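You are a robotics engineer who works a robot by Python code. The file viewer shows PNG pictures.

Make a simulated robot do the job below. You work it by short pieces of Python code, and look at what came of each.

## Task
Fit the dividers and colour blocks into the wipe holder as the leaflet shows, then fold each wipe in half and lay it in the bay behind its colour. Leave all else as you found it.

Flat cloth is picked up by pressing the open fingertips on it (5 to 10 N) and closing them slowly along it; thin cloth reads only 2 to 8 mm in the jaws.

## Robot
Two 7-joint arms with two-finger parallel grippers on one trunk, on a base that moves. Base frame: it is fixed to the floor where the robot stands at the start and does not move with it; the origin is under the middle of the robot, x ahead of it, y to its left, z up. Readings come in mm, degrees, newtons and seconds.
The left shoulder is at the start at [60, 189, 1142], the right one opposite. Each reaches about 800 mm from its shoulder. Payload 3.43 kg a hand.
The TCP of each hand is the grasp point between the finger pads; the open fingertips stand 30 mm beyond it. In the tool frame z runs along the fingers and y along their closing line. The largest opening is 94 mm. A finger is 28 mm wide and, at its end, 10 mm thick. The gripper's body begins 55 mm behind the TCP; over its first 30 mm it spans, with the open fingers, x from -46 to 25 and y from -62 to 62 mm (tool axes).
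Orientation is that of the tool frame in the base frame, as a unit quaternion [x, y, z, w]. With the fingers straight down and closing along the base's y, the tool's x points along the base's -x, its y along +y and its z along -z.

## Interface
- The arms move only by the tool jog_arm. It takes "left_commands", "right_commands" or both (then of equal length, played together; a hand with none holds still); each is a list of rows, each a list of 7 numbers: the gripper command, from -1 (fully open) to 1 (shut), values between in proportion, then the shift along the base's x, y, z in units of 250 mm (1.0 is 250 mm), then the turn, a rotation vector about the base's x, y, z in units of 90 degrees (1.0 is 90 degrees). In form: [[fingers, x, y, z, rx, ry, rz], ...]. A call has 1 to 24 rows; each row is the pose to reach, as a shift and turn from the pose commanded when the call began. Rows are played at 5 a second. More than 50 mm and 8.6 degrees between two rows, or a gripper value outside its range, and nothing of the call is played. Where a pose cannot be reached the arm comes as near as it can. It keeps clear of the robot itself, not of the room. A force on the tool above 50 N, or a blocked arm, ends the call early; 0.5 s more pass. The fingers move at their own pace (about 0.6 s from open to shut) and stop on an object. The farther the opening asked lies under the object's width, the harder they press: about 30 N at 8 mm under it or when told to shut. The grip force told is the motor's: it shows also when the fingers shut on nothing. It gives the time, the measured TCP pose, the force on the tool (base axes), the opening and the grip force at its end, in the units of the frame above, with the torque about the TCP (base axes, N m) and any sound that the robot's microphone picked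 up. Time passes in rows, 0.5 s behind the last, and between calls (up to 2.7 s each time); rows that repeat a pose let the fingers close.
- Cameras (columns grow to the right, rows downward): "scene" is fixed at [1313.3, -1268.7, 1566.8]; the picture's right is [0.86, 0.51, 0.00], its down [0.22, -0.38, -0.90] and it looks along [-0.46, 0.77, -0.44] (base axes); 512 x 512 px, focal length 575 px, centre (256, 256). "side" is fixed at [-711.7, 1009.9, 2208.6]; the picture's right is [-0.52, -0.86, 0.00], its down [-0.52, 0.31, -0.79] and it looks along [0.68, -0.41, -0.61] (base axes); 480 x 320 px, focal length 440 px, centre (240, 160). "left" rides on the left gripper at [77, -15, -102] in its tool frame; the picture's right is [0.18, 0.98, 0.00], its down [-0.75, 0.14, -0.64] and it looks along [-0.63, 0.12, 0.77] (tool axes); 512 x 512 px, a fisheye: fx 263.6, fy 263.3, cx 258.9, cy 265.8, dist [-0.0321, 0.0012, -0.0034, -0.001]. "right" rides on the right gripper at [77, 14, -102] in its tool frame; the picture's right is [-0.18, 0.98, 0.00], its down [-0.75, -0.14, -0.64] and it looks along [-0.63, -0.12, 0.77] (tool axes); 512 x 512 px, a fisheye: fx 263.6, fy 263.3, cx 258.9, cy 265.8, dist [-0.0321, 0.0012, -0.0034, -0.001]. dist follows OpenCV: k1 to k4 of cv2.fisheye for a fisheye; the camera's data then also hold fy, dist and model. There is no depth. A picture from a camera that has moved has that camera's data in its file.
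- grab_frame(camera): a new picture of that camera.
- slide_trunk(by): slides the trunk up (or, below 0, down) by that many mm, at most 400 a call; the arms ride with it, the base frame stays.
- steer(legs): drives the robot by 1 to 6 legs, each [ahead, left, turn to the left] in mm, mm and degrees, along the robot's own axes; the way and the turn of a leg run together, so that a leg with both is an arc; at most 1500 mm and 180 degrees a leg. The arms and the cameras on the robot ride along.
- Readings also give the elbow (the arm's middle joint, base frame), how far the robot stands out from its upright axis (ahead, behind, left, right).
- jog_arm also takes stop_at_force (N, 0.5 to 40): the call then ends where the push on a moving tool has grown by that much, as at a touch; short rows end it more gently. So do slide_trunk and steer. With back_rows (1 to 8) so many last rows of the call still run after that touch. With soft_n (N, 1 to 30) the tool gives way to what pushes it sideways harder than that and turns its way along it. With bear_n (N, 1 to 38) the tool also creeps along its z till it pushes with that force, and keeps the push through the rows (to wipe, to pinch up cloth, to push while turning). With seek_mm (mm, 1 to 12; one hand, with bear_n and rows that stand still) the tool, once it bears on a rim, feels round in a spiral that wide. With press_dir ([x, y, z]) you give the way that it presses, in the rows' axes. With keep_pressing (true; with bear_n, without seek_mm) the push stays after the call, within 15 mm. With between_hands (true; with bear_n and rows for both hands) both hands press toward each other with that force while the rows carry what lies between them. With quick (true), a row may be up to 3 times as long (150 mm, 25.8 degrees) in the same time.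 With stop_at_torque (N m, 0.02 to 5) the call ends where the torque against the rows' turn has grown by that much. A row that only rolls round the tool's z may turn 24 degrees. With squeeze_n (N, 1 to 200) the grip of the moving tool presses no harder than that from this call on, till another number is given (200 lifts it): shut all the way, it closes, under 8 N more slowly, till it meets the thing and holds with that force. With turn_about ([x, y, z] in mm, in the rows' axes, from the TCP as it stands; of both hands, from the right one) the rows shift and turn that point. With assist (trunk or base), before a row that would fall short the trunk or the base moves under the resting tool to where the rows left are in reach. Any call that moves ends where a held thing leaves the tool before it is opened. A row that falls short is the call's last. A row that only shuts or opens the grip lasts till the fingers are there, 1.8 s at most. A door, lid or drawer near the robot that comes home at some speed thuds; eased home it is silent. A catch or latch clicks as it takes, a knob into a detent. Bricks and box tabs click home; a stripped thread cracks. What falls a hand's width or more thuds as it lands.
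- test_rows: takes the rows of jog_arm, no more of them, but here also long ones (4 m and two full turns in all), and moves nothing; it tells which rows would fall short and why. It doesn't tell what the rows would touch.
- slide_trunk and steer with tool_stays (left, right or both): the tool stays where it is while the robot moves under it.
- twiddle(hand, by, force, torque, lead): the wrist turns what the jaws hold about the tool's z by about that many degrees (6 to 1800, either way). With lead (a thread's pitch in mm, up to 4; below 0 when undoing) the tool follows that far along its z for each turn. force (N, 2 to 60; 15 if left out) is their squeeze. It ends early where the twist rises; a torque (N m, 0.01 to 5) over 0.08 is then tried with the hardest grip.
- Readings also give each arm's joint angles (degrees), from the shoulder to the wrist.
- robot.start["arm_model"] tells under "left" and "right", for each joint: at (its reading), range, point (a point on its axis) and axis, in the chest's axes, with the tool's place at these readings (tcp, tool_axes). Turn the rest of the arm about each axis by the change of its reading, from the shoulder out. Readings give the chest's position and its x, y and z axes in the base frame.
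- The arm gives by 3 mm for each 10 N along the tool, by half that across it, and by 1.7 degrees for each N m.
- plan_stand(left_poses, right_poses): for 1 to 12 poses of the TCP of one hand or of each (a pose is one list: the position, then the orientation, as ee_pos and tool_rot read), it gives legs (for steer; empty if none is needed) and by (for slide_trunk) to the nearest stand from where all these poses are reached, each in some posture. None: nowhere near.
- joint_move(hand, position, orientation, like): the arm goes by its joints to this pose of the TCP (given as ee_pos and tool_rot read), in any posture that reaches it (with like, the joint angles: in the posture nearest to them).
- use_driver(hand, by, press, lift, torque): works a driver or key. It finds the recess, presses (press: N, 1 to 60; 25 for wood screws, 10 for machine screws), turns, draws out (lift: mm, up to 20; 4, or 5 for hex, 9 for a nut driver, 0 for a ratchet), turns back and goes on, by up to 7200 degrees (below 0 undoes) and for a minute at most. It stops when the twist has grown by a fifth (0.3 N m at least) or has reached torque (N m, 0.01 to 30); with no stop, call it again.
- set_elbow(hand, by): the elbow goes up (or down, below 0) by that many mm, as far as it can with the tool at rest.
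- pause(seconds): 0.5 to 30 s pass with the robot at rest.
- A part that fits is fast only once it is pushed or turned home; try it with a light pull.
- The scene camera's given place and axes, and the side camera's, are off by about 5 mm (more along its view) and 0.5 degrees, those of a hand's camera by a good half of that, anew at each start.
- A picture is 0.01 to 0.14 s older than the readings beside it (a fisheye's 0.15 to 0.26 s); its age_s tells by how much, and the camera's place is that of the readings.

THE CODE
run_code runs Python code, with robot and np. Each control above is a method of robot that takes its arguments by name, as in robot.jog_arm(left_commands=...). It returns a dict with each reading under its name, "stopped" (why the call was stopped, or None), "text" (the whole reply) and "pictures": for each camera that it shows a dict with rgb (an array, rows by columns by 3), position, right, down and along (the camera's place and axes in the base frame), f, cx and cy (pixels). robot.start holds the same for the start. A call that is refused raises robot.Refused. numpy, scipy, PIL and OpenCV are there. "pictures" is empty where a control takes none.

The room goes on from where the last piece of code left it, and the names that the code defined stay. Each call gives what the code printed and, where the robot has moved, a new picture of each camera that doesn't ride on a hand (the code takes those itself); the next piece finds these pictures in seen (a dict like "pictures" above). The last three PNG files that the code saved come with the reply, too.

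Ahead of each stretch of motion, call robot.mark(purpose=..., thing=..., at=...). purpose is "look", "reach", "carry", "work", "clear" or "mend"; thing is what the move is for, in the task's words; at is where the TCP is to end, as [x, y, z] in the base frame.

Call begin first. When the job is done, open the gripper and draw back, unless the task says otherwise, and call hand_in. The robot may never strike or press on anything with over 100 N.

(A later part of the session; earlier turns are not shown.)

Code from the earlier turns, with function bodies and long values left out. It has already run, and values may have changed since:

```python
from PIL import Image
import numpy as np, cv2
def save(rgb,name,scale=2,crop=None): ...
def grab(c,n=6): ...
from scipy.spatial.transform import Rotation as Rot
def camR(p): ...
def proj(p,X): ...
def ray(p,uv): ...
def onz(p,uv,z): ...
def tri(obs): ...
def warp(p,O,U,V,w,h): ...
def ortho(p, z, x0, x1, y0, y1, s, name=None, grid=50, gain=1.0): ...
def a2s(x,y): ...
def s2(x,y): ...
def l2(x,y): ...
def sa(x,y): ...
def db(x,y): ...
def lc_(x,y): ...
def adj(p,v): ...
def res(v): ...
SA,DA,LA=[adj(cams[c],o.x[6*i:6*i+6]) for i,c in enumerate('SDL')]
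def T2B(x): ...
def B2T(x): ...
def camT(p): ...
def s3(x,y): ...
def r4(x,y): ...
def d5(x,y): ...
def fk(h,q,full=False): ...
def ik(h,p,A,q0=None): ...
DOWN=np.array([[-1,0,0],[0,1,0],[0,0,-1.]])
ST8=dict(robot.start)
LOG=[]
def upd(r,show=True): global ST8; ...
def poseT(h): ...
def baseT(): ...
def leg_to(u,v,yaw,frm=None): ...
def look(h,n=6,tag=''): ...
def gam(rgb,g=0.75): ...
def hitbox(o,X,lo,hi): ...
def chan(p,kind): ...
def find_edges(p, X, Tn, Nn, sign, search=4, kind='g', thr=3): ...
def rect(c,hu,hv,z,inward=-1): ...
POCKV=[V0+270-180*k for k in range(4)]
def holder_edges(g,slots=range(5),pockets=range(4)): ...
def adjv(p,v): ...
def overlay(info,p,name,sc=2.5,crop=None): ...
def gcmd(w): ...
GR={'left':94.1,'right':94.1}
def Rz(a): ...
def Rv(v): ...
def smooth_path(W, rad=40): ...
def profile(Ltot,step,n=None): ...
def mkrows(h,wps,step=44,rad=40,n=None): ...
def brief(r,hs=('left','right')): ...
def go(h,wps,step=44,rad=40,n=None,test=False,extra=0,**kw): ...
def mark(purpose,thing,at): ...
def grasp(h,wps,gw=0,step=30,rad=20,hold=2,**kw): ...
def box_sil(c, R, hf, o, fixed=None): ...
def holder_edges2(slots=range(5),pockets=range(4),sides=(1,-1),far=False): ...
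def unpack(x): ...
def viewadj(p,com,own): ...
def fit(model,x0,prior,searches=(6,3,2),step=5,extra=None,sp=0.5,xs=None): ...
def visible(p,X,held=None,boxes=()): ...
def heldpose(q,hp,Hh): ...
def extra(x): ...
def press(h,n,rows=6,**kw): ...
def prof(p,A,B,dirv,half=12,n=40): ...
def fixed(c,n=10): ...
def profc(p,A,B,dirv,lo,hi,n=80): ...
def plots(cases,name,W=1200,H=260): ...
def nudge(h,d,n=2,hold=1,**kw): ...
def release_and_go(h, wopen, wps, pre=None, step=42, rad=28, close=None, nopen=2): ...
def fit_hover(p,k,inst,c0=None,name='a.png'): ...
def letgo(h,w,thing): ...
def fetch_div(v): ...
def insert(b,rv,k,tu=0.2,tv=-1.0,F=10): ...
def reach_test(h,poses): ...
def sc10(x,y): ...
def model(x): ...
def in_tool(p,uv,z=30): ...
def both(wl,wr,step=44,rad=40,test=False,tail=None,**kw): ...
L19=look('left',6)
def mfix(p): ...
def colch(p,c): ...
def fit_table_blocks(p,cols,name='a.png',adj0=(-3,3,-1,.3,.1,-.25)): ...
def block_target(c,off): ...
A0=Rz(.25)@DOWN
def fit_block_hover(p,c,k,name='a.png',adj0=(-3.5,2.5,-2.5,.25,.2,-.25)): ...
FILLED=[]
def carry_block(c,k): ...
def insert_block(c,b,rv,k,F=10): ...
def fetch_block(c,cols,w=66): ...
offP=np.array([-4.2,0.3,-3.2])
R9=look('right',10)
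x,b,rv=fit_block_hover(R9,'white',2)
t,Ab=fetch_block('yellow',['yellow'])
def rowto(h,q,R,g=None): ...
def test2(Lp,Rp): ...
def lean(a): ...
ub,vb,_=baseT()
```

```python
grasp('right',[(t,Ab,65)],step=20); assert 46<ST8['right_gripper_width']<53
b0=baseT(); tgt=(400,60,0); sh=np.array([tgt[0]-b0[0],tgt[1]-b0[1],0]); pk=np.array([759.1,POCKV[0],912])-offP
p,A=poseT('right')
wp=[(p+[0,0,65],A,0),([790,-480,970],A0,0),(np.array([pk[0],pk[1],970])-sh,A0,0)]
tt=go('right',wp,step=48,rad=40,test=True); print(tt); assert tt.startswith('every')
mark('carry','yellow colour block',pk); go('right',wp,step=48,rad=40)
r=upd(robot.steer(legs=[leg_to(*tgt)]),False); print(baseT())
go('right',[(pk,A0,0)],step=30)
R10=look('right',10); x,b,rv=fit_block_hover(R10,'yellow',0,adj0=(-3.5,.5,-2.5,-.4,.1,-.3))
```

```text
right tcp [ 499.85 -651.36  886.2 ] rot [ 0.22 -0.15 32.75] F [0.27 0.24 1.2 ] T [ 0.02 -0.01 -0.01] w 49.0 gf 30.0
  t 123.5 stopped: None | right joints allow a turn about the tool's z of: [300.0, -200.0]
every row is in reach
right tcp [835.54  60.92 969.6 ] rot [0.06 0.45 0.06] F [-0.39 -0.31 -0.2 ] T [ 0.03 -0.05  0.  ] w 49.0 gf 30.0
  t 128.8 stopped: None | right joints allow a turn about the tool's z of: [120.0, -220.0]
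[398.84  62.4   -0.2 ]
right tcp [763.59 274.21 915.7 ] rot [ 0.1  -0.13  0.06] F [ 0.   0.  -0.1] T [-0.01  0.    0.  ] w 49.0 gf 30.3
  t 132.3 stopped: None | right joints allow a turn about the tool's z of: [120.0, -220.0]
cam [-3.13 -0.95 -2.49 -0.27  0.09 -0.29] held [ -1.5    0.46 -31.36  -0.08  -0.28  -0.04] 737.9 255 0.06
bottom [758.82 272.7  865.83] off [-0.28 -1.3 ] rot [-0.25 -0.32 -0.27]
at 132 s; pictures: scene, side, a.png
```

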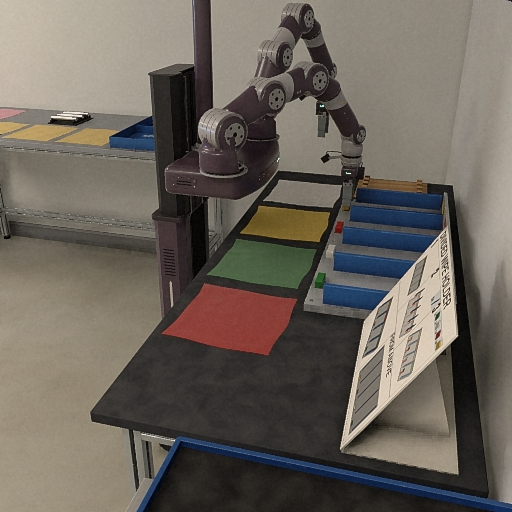

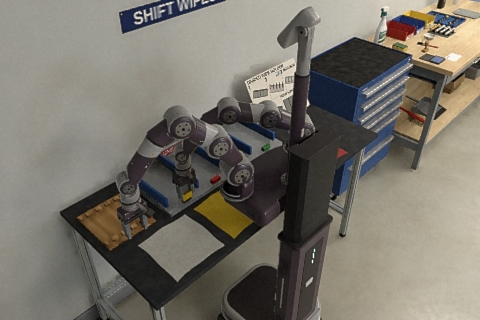

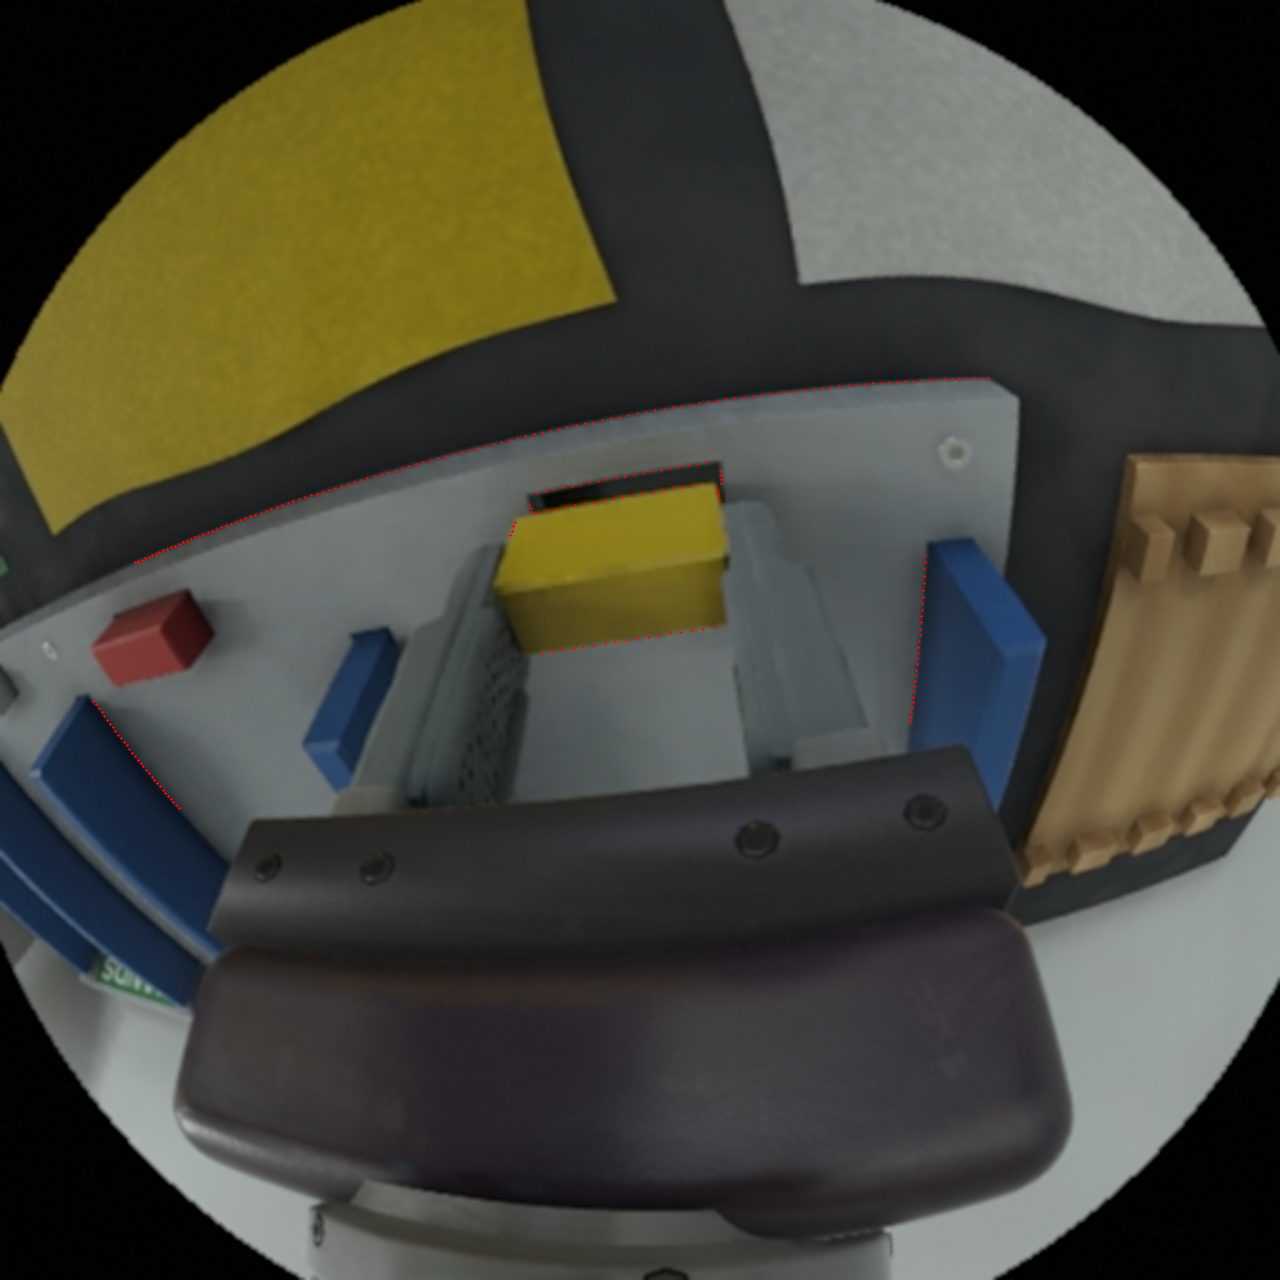

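```python
e=insert_block('yellow',b,rv,0)
FILLED.append(0)
R11=look('right',6); save(gam(R11['rgb']),'a.png',2)
ortho(camT(LA),837,430,740,-300,320,2.2,'b.png',50,1.5)
ortho(adjv(L19,[-4,-4,0,-.2,-.45,0]),837,430,740,250,620,3.2,'c.png',50,1.4)
```

```text
right tcp [763.38 274.99 892.8 ] rot [ 0.34 -0.04  0.63] F [-0.26  0.59  0.6 ] T [ 0.07 -0.02  0.  ] w 49.0 gf 29.9
  t 134.4 stopped: stopped in row 8 (right hand): the force on the tool changed by as much as was asked; the commanded pose now lies on the row's line, as far along as the tool got | right joints allow a turn about the tool's z of: [120.0, -220.0] | stopped in row 8 (right hand): the force on the tool changed by as much as was asked; the commanded pose now lies on the row's line, as far along as the tool got
above expected floor by 0.9
at 134 s; pictures: scene, side, a.png, b.png, c.png
```

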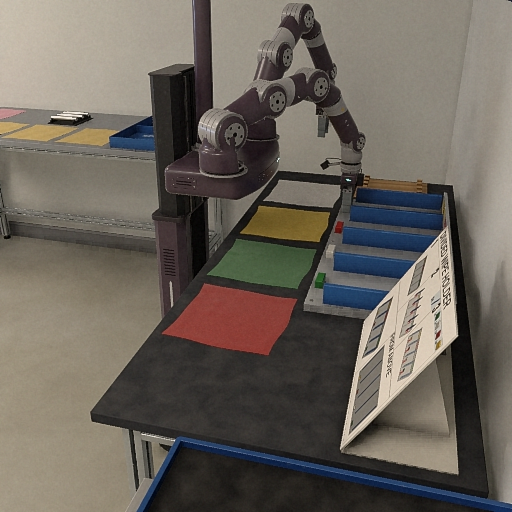

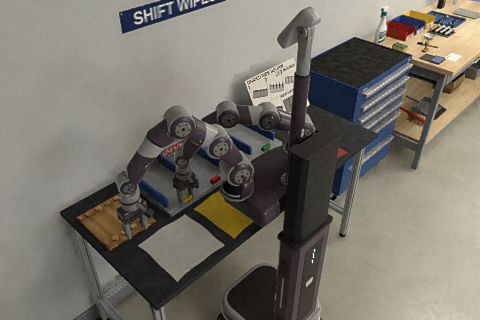

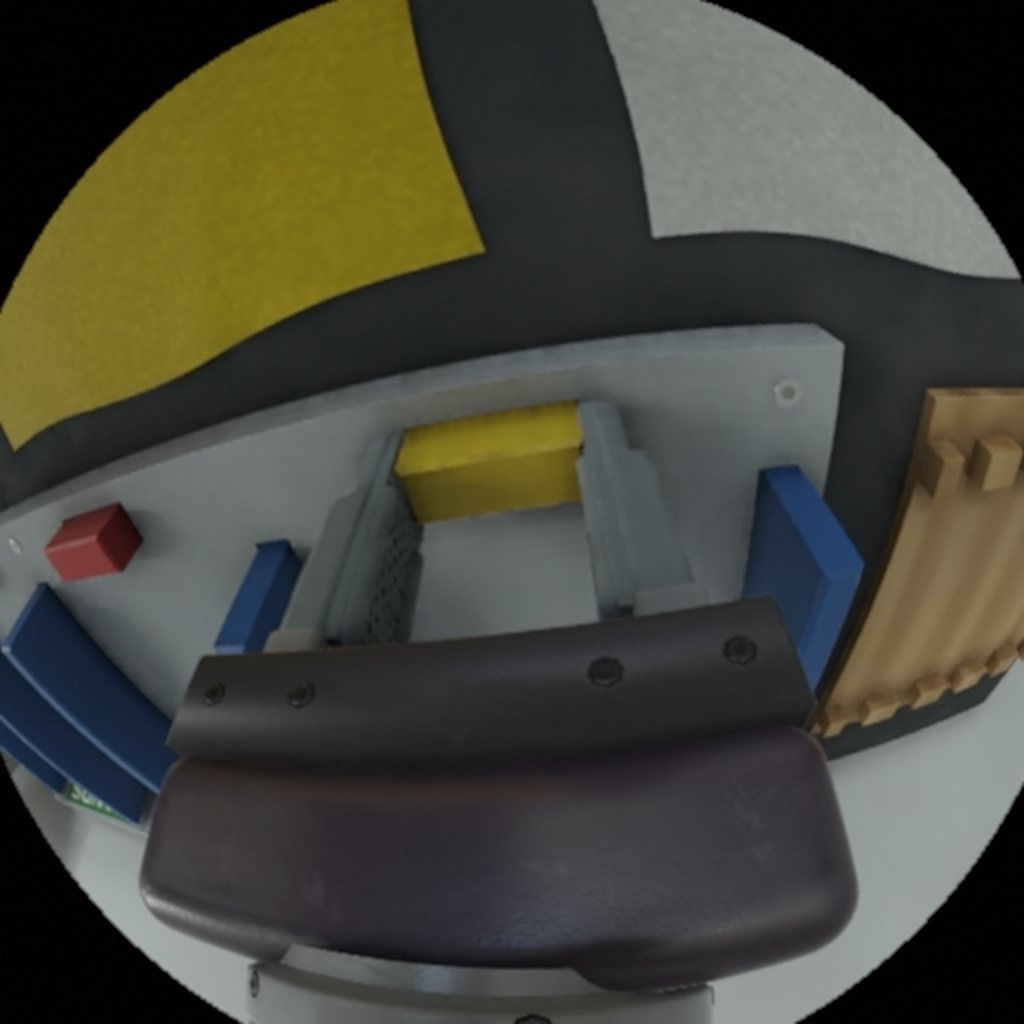

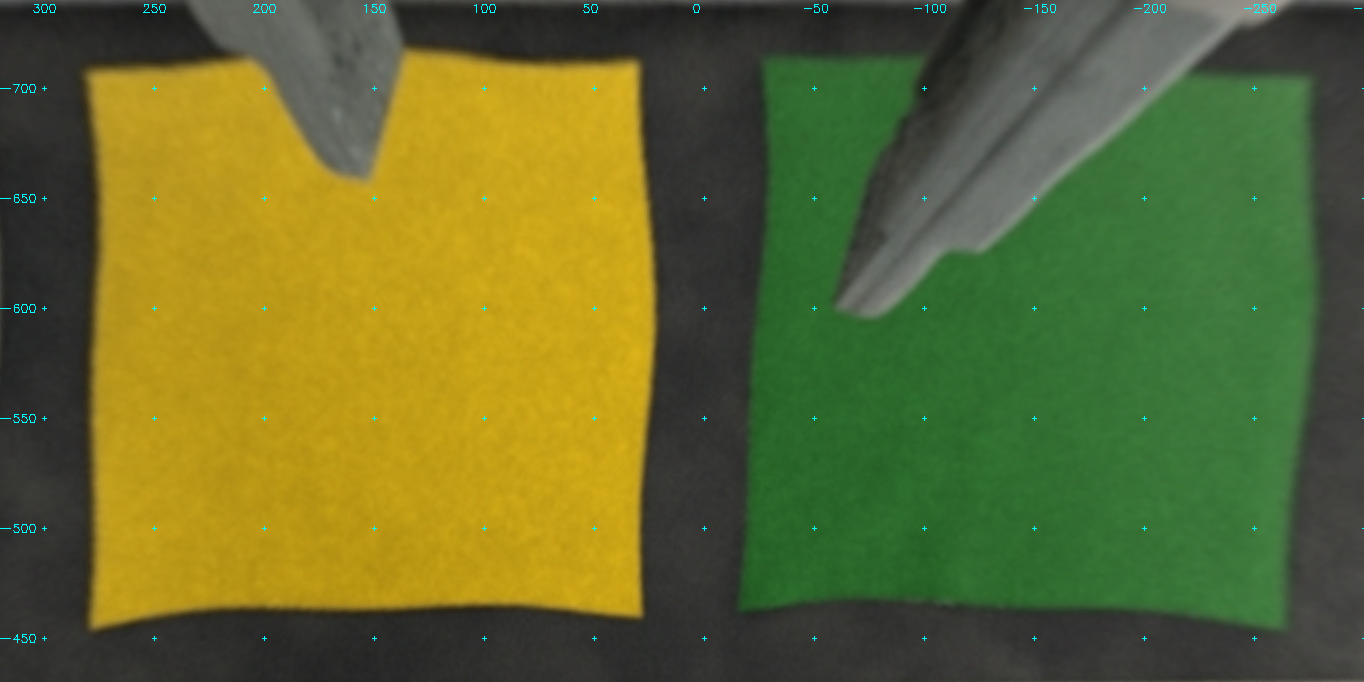

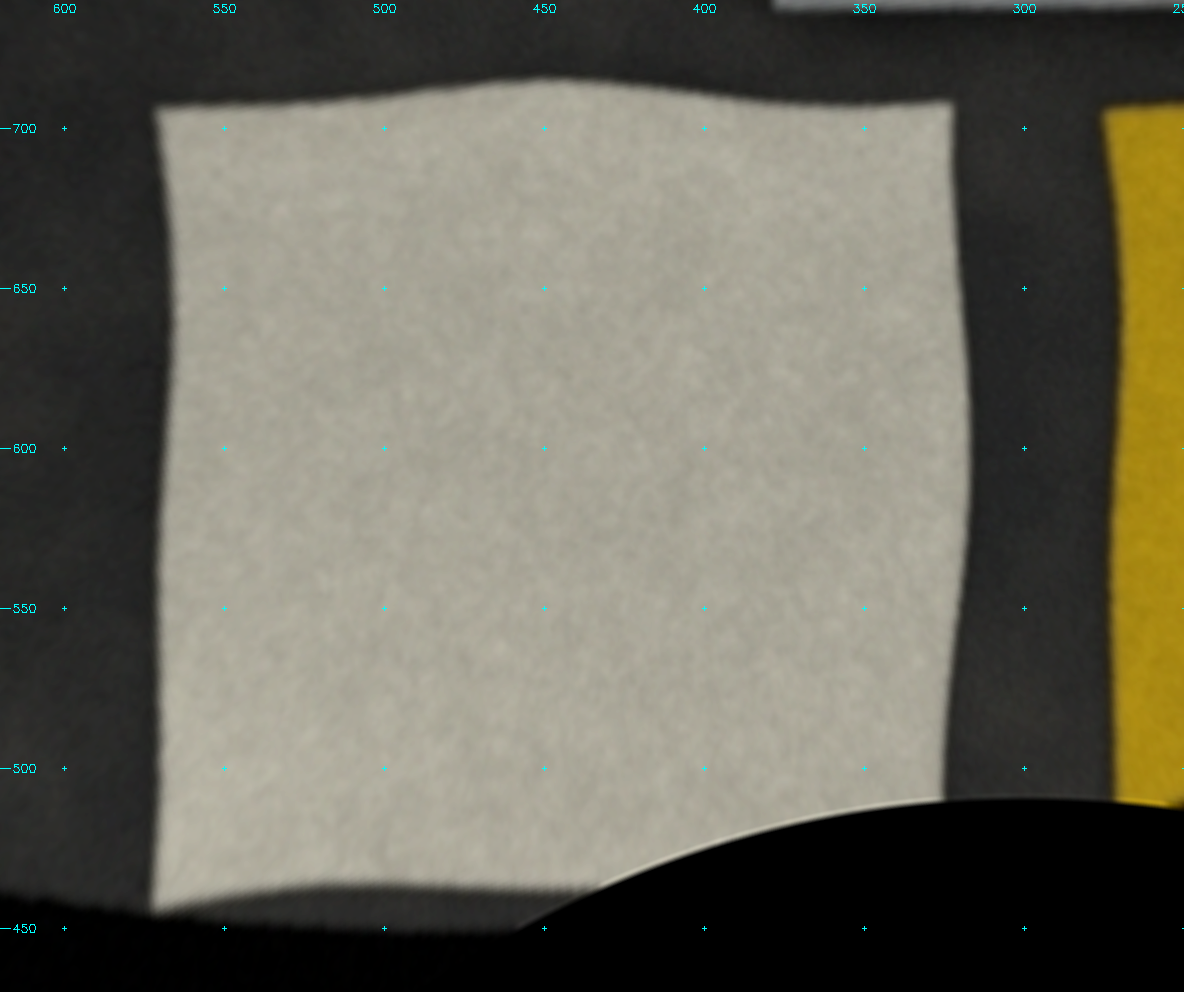

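```python
letgo('right',66,'yellow colour block')
OFF={'left':np.array([-4,-3.5,-1.]),'right':np.array([-4,-0.6,-3.2])}
def wipe_pose(c0,p):
    pass
WIPE={'yellow':(585.5,151.5,0.0)}
SEP=188
def pinch_pts(c,far):
    u,v,a=WIPE[c]; d=Rz(a)@[1,0,0]; near='left' if far=='right' else 'right'
    return {far:np.array([u,v,867.])+d*SEP/2-OFF[far],near:np.array([u,v,867.])-d*SEP/2-OFF[near]},Rz(a)@DOWN
PP,Ap=pinch_pts('yellow','right'); print(PP)
b0=baseT(); tgt=(195,58,0); sh=np.array([tgt[0]-b0[0],tgt[1]-b0[1],0])
pr=poseT('right')[0]
hl=PP['left']-sh; hl[2]=965; hr=PP['right']-sh; hr[2]=965
wl=[([710,400,1010],Ap,60),(hl,Ap,60)]
wr=[([pr[0],pr[1],965],Ap,66),(hr,Ap,60)]
print(both(wl,wr,step=44,rad=40,test=True))
print(test2([wl[0][:2],wl[1][:2],(hl-[0,0,30],Ap),(hl-[0,0,60],Ap),(hl-[0,0,95],Ap),(hl+[0,0,40],Ap),(hl+[0,0,80],Ap)],[wr[0][:2],wr[1][:2],(hr-[0,0,30],Ap),(hr-[0,0,60],Ap),(hr-[0,0,95],Ap),(hr+[0,0,40],Ap),(hr+[0,0,80],Ap)]))
```

```text
right tcp [763.34 275.21 891.9 ] rot [-0.13 -0.1   0.51] F [0.03 0.1  0.2 ] T [-0.03  0.01  0.  ] w 65.8 gf 0.0
  t 134.9 stopped: None | right joints allow a turn about the tool's z of: [120.0, -220.0]
{'right': array([683.5, 152.1, 870.2]), 'left': array([495.5, 155. , 868. ])}
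(13, 'every row is in reach')
every row is in reach
at 135 s; pictures: scene, side
```

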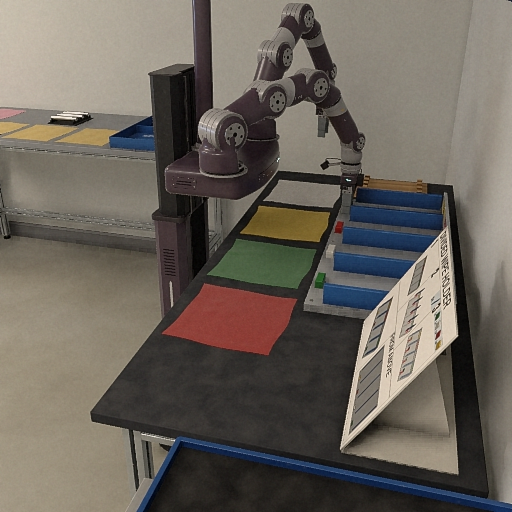

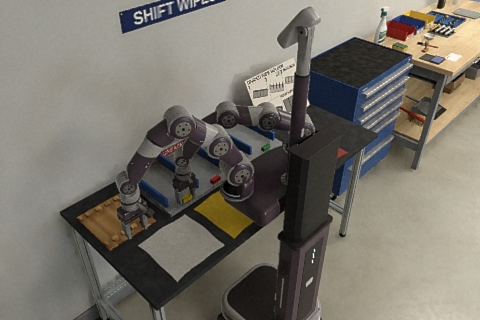

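```python
def ridge(tip,yaw,ln,far,sep=None):
    # tip: true place of the middle between the two hands' fingertips; gives told TCP poses
    sep=SEP if sep is None else sep
    near='left' if far=='right' else 'right'; R=Rz(yaw)@lean(ln); d=Rz(yaw)@[1,0,0]
    c=np.array(tip,float)-R@[0,0,30]
    return {far:(c+d*sep/2-OFF[far],R),near:(c-d*sep/2-OFF[near],R)}
b0=baseT()
for dz in (0,-40):
  for vb in (60,83,110):
    shl=np.array([472-b0[0],vb-b0[1],-dz]); c=274
    seq=[ridge(np.array([585.5,151.5,z+dz])-sh,0,0,'right') for z in (900,837,900,950)]
    a=np.array([585.5,151.5,950+dz])-sh; e=np.array([912,c+45,1015])-shl
    seq+=[ridge(a+(e-a)*f,0,-35*f,'right') for f in (.2,.4,.6,.8,1)]
    seq+=[ridge(np.array([912,c+45,z])-shl,0,-35,'right') for z in (985,950)]
    seq+=[ridge(np.array([912,c+60-95*np.sin(t),854+95*np.cos(t)])-shl,0,-35,'right') for t in np.radians([25,45,65,83])]
    print(dz,vb,test2([wl[0][:2],wl[1][:2]]+[s['left'] for s in seq],[wr[0][:2],wr[1][:2]]+[s['right'] for s in seq])[:420])
```

```text
0 60 every row is in reach
0 83 every row is in reach
0 110 every row is in reach
-40 60 every row is in reach
-40 83 every row is in reach
-40 110 every row is in reach
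at 135 s; pictures: scene, side
```

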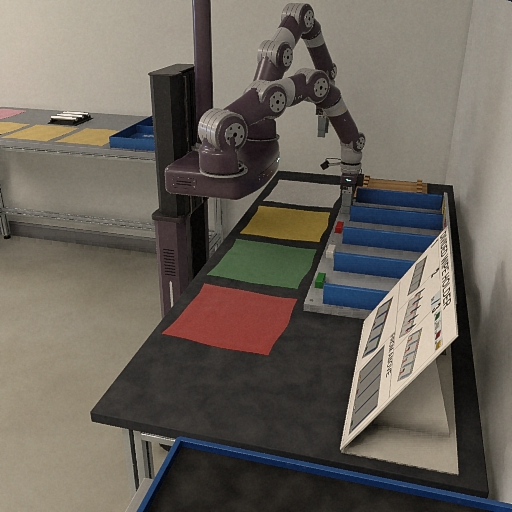

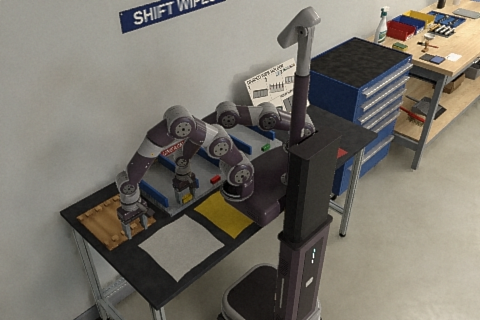

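```python
mark('reach','yellow wipe',PP['right'])
both(wl,wr,step=44,rad=40)
r=upd(robot.steer(legs=[leg_to(*tgt)]),False); brief(r); print(baseT())
Lw=mfix(look('left',8)); Rw=mfix(look('right',8))
save(np.hstack([gam(Lw['rgb']),gam(Rw['rgb'])]),'a.png',1.5)
a=ortho(Lw,837,430,760,-10,310,2.2,None,50,1.4); b=ortho(Rw,837,430,760,-10,310,2.2,None,50,1.4)
Image.fromarray(np.hstack([a,b])).save('b.png')
```

```text
left tcp [698.56 157.88 966.5 ] rot [-0.13 -0.1   0.17] F [-0.07  0.12  0.3 ] T [-0.   -0.01  0.01] w 58.4 gf 0.0
right tcp [888.02 156.7  965.5 ] rot [-0.1   0.13  0.06] F [-0.03 -0.1  -0.1 ] T [-0.01  0.    0.  ] w 59.8 gf 0.1
  t 138.8 stopped: None | left joints allow a turn about the tool's z of: [190.0, -150.0] | right joints allow a turn about the tool's z of: [140.0, -200.0]
left tcp [493.88 155.89 966.5 ] rot [-0.13 -0.1   0.51] F [0.12 0.07 0.  ] T [-0.01  0.01  0.  ] w 58.4 gf 0.1
right tcp [683.36 155.22 966.3 ] rot [-0.11  0.01  0.4 ] F [ 0.1  -0.03  0.  ] T [-0.    0.02  0.  ] w 59.8 gf 0.1
  t 140.9 stopped: None | 
[195.3   59.27  -0.3 ]
at 141 s; pictures: scene, side, a.png, b.png
```

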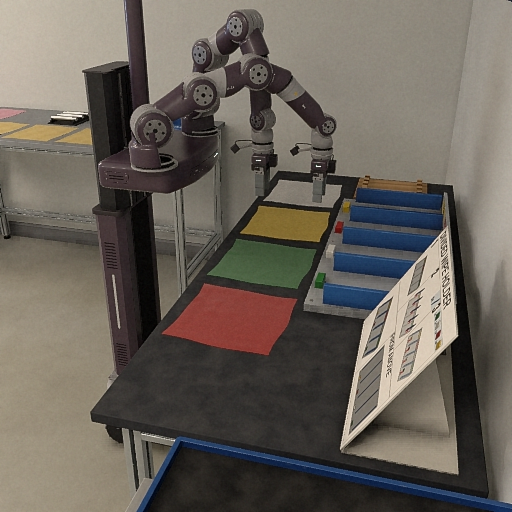

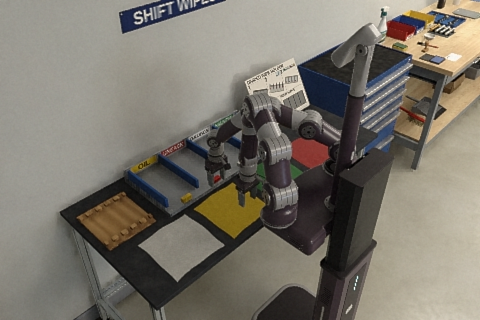

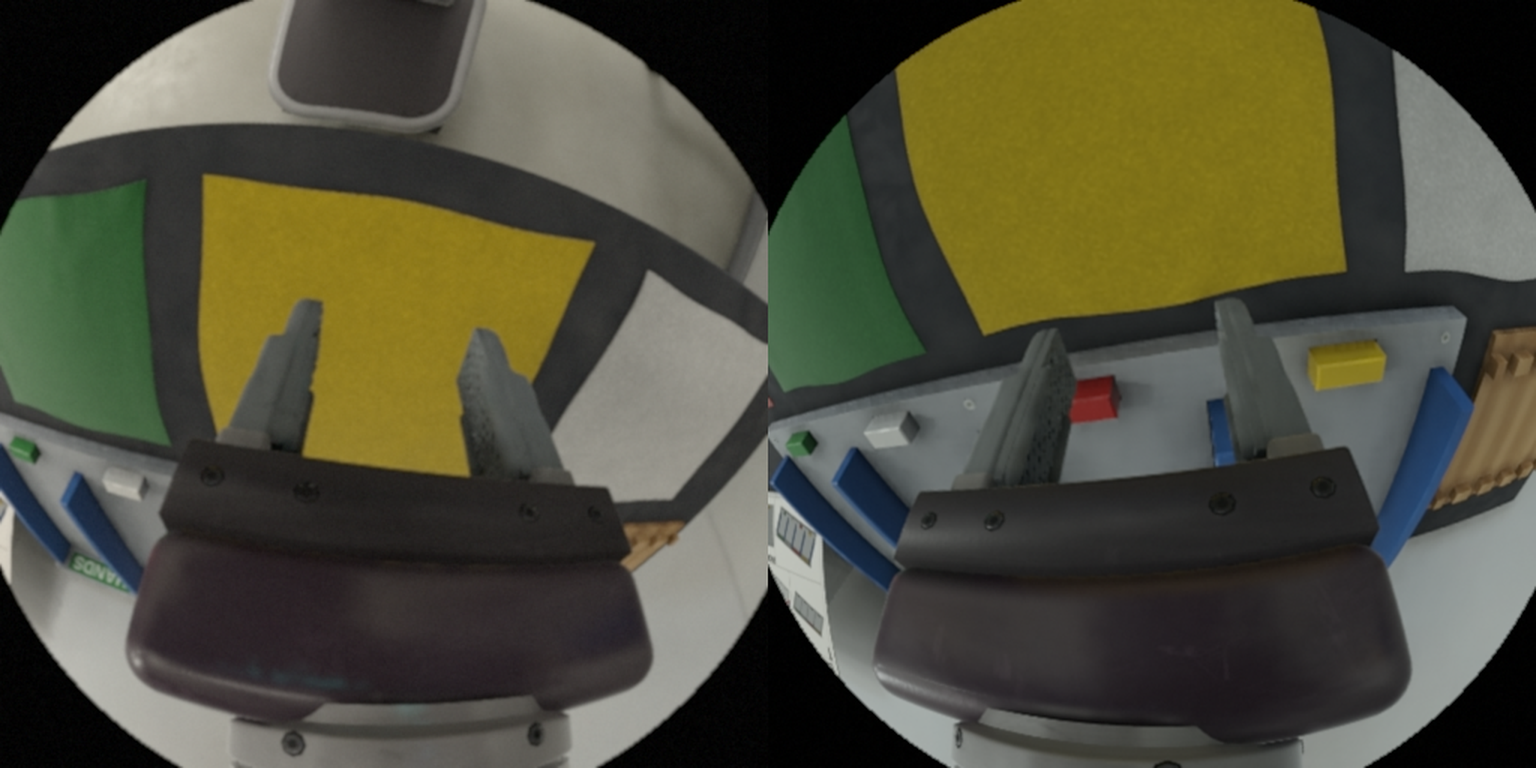

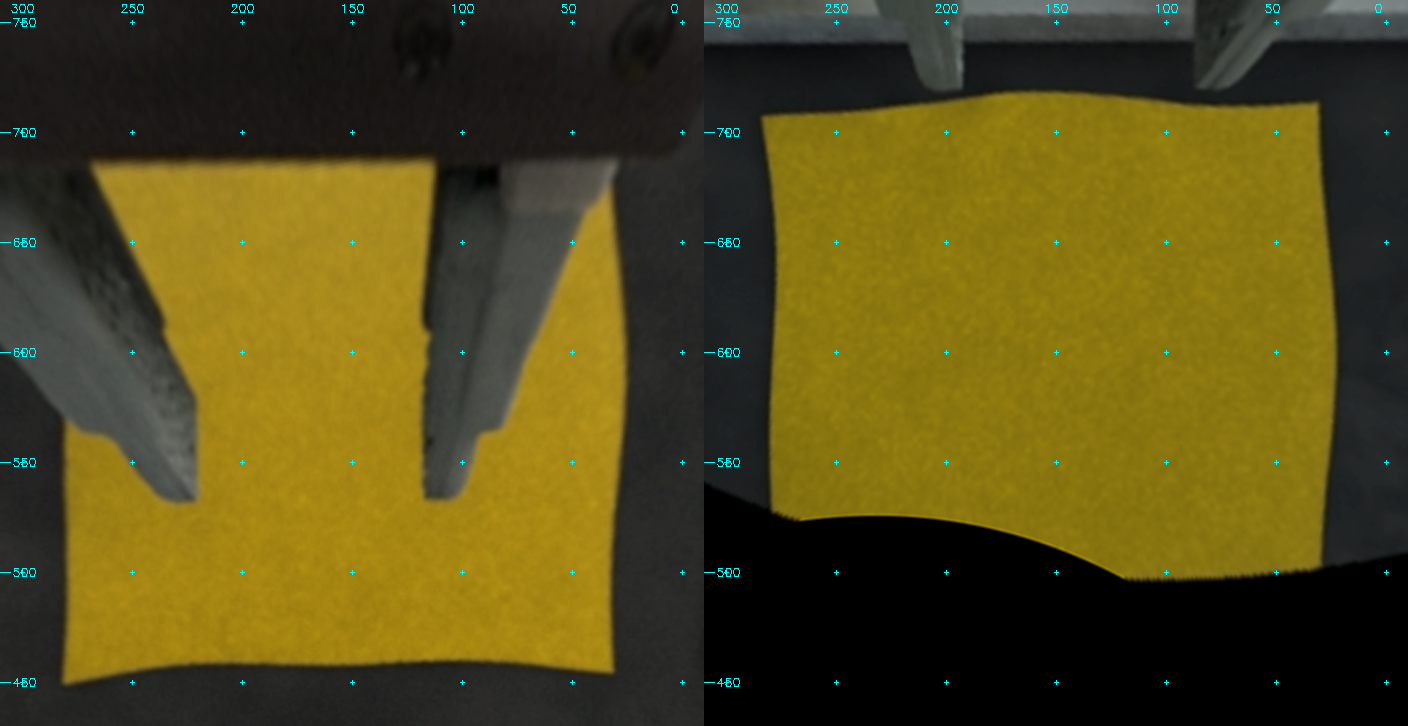

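```python
def pinch(tl,tr,A,name,w=60,F=7):
    mark('reach',name,tr)
    both([(tl,A,w)],[(tr,A,w)],step=32)
    mark('work',name,tr-[0,0,4])
    ws=[w]*3+list(np.arange(w-6,11,-6))+[0,0]
    rows=[[gcmd(x),0,0,0,0,0,0] for x in ws]
    r=upd(robot.jog_arm(left_commands=rows,right_commands=rows,bear_n=F),False); GR['left']=GR['right']=0; brief(r); return r
def views(n=4):
    l=mfix(look('left',n)); r=mfix(look('right',n)); save(np.hstack([gam(l['rgb']),gam(r['rgb'])]),'a.png',1.5); return l,r
pinch(np.array([492.5,155.8,872]),np.array([682,153.3,874.5]),DOWN,'yellow wipe')
l,r=views()
S4=fixed('scene',6); save(gam(S4['rgb']),'b.png',8,(225,150,365,260))
```

```text
left tcp [493.48 155.58 871.3 ] rot [-0.1   0.13  0.06] F [0.22 0.04 0.4 ] T [0.   0.01 0.02] w 58.4 gf 0.1
right tcp [683.04 153.65 873.5 ] rot [-0.13 -0.1  -0.07] F [ 0.1  -0.03 -0.1 ] T [-0.01  0.01  0.  ] w 59.8 gf 0.1
  t 142.3 stopped: None | left joints allow a turn about the tool's z of: [350.0, -310.0] | right joints allow a turn about the tool's z of: [140.0, -200.0]
left tcp [493.53 155.36 870.5 ] rot [ 0.04  0.34 -0.18] F [-0.31  0.39 10.1 ] T [ 0.01  0.09 -0.01] w 2.8 gf 3.2
right tcp [683.17 154.13 872.5 ] rot [ 0.21 -0.14  0.29] F [-0.95  1.08  5.7 ] T [ 0.   -0.03 -0.01] w 4.2 gf 5.0
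  t 151.6 stopped: None | left joints allow a turn about the tool's z of: [190.0, -310.0] | right joints allow a turn about the tool's z of: [140.0, -200.0]
at 152 s; pictures: scene, side, a.png, b.png
```

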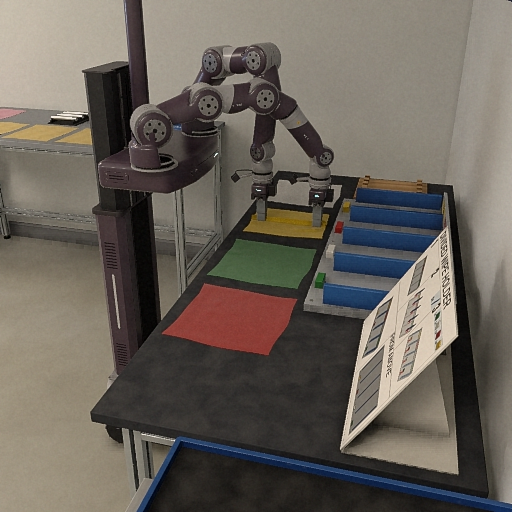

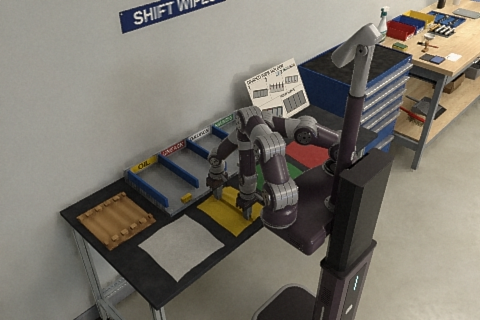

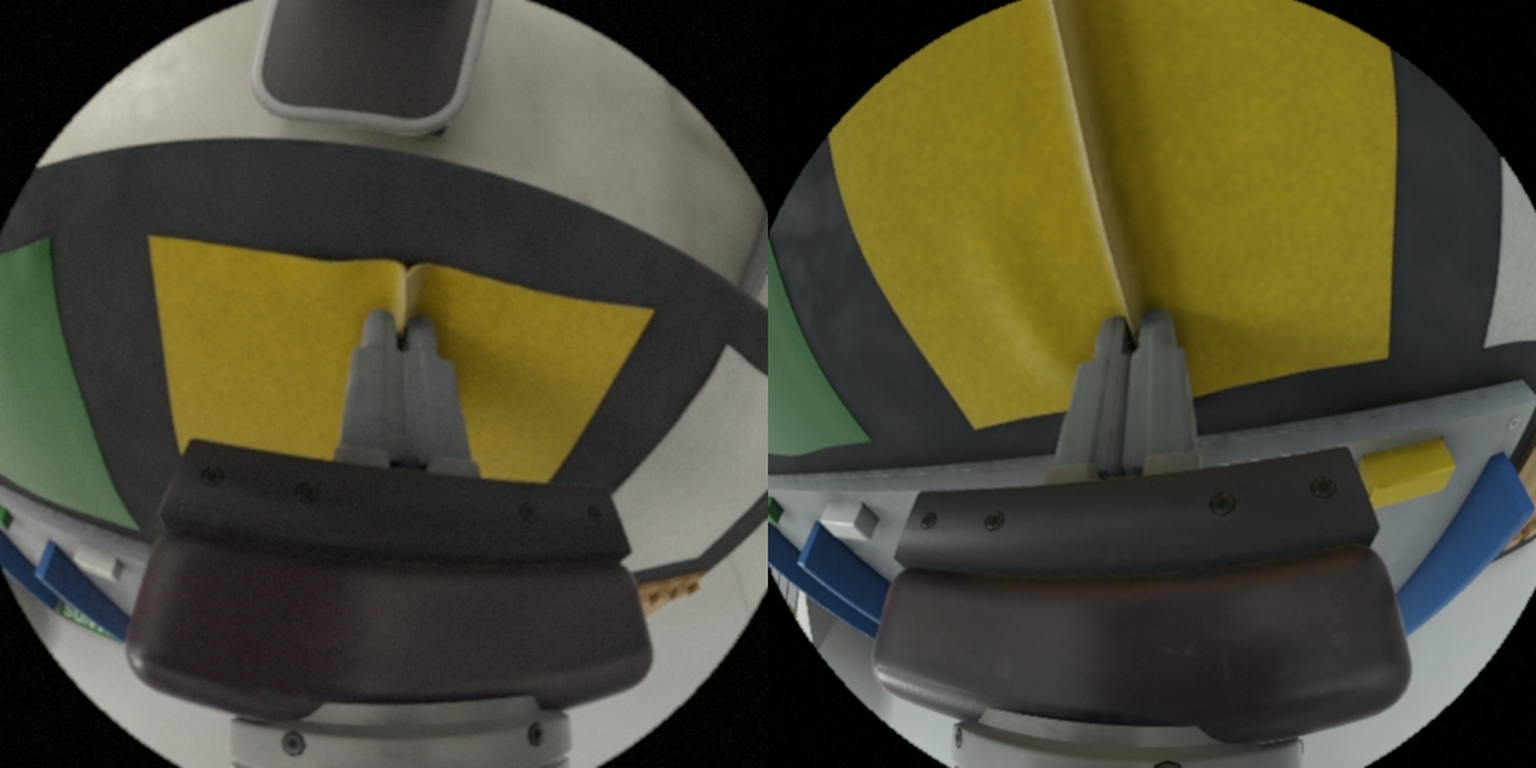

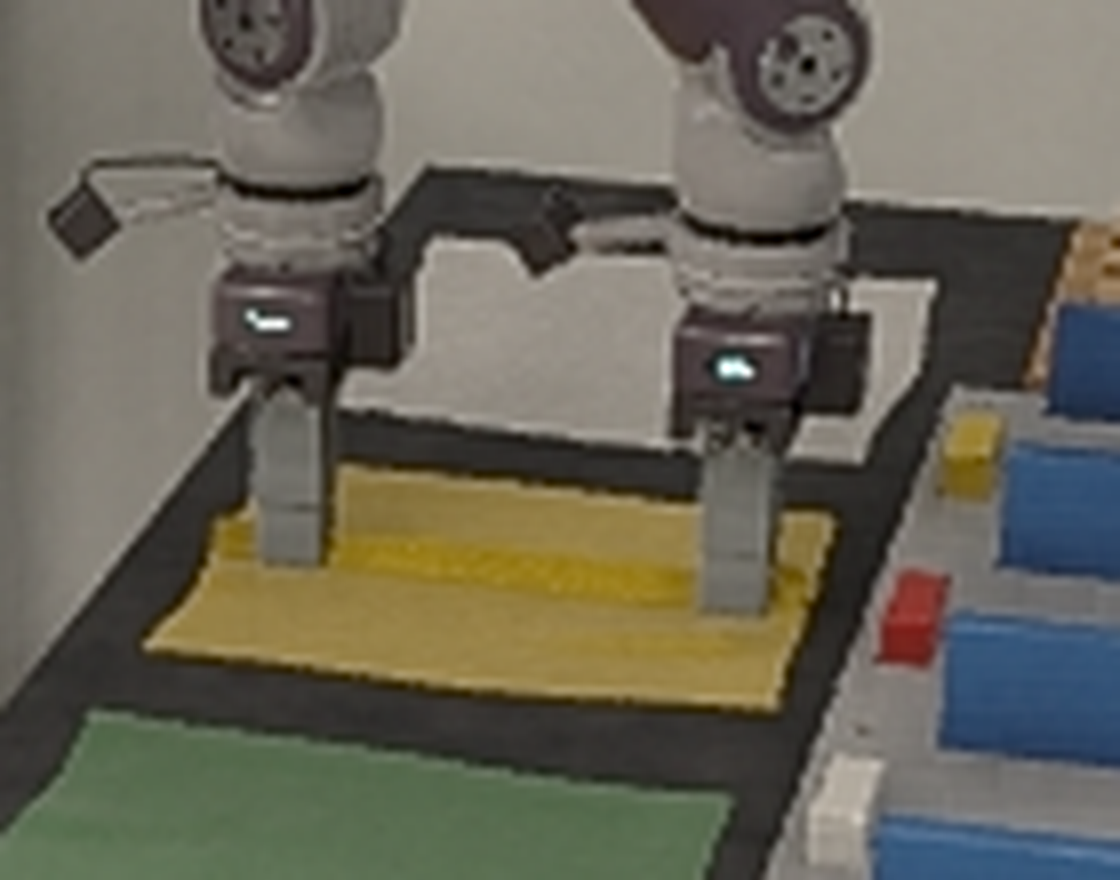

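```python
a=ortho(l,838,430,760,-10,310,2.2,None,50,1.4); b=ortho(r,838,430,760,-10,310,2.2,None,50,1.4)
Image.fromarray(np.hstack([a,b])).save('b.png')
save(np.hstack([gam(l['rgb'])[150:260,215:325],gam(r['rgb'])[150:260,185:295]]),'a.png',6)
print(LOG[-1]['text'])
```

```text
time_s: 151.6
left_ee_pos: [436.5, 277.8, 870.5]
left_tool_rot: [-0.129, 0.992, 0.0, -0.003]
left_wrist_force: [-0.4, 0.3, 10.1]
left_mean force: [0.24, 0.34, 6.85]
left_wrist_torque: [-0.01, 0.09, -0.01]
left_gripper_width: 2.8
left_finger_force: 3.2
left_joint angles: [-21.6, 35.4, 35.4, 116.2, -1.0, -6.8, 22.5]
left_elbow: [435.0, 277.9, 1349.1]
right_ee_pos: [620.0, 325.7, 872.5]
right_tool_rot: [-0.133, 0.991, 0.002, 0.001]
right_wrist_force: [-1.2, 0.8, 5.7]
right_mean force: [-1.55, -0.23, 6.84]
right_wrist_torque: [0.01, -0.03, -0.01]
right_gripper_width: 4.2
right_finger_force: 5.0
right_joint angles: [-33.5, 69.1, 5.8, 65.4, 0.2, 39.4, 33.1]
right_elbow: [487.0, 174.9, 1264.0]
left joints allow a turn about the tool's z of: [190.0, -310.0]
right joints allow a turn about the tool's z of: [140.0, -200.0]
trunk travel left (down, up): [-772.0, 218.0]
robot x, y, heading: [173.4, 107.8, 14.7]
stands out: [540.0, 260.0, 270.0, 280.0]
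chest position: [175.3, 109.9, 1199.7]
chest axes: [[0.9661, 0.2583, -0.0008], [-0.2583, 0.9661, -0.0004], [0.0007, 0.0006, 1.0]]
at 152 s; pictures: b.png, a.png
```

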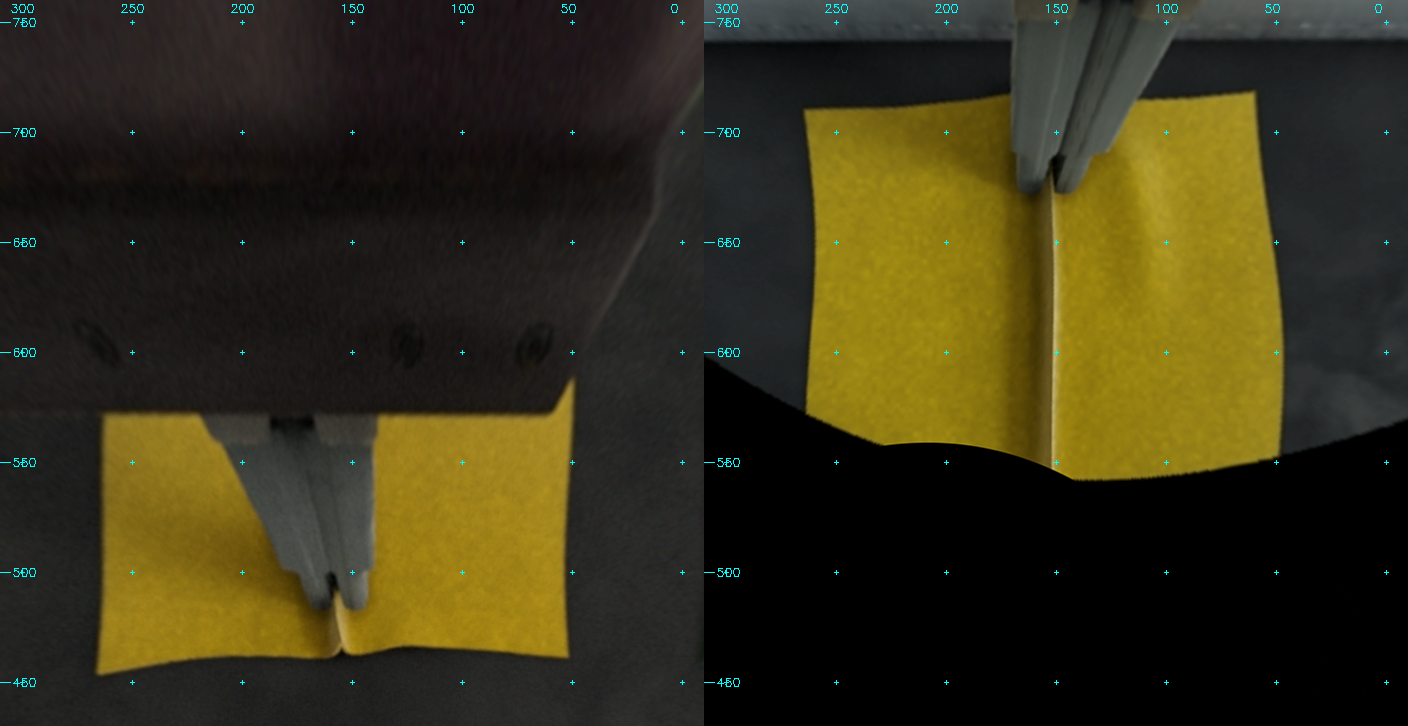

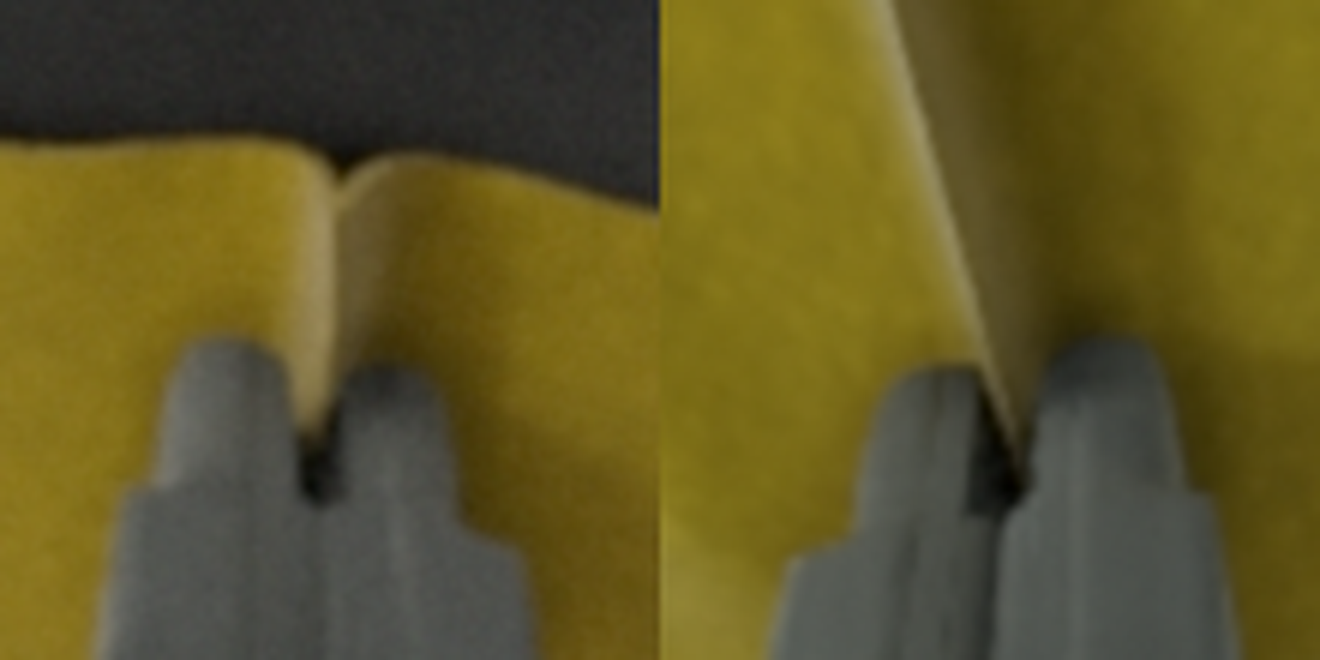

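```python
pl,Al=poseT('left'); pr,Ar=poseT('right')
mark('work','yellow wipe',pr+[0,0,125])
zs=[0,5,13,25,42,62,82,100,114,123,127]
rows=[[1,0,0,z/250,0,0,0] for z in zs]
r_=upd(robot.jog_arm(left_commands=rows,right_commands=rows),False); brief(r_)
l,r=views()
S4=fixed('scene',6); save(gam(S4['rgb']),'b.png',8,(225,150,365,260))
D4=fixed('side',6); save(gam(D4['rgb']),'c.png',8,(180,130,300,250))
```

```text
left tcp [493.44 156.21 995.4 ] rot [ 0.08 -0.24 -0.07] F [ 0.41 -0.01  0.  ] T [-0.   -0.04  0.  ] w 2.4 gf 29.6
right tcp [682.8  153.51 996.  ] rot [0.03 0.23 0.29] F [-0.53 -0.06 -0.1 ] T [-0.01  0.04 -0.01] w 2.4 gf 30.1
  t 154.1 stopped: None | left joints allow a turn about the tool's z of: [190.0, -150.0] | right joints allow a turn about the tool's z of: [140.0, -200.0]
at 156 s; pictures: scene, side, a.png, b.png, c.png
```

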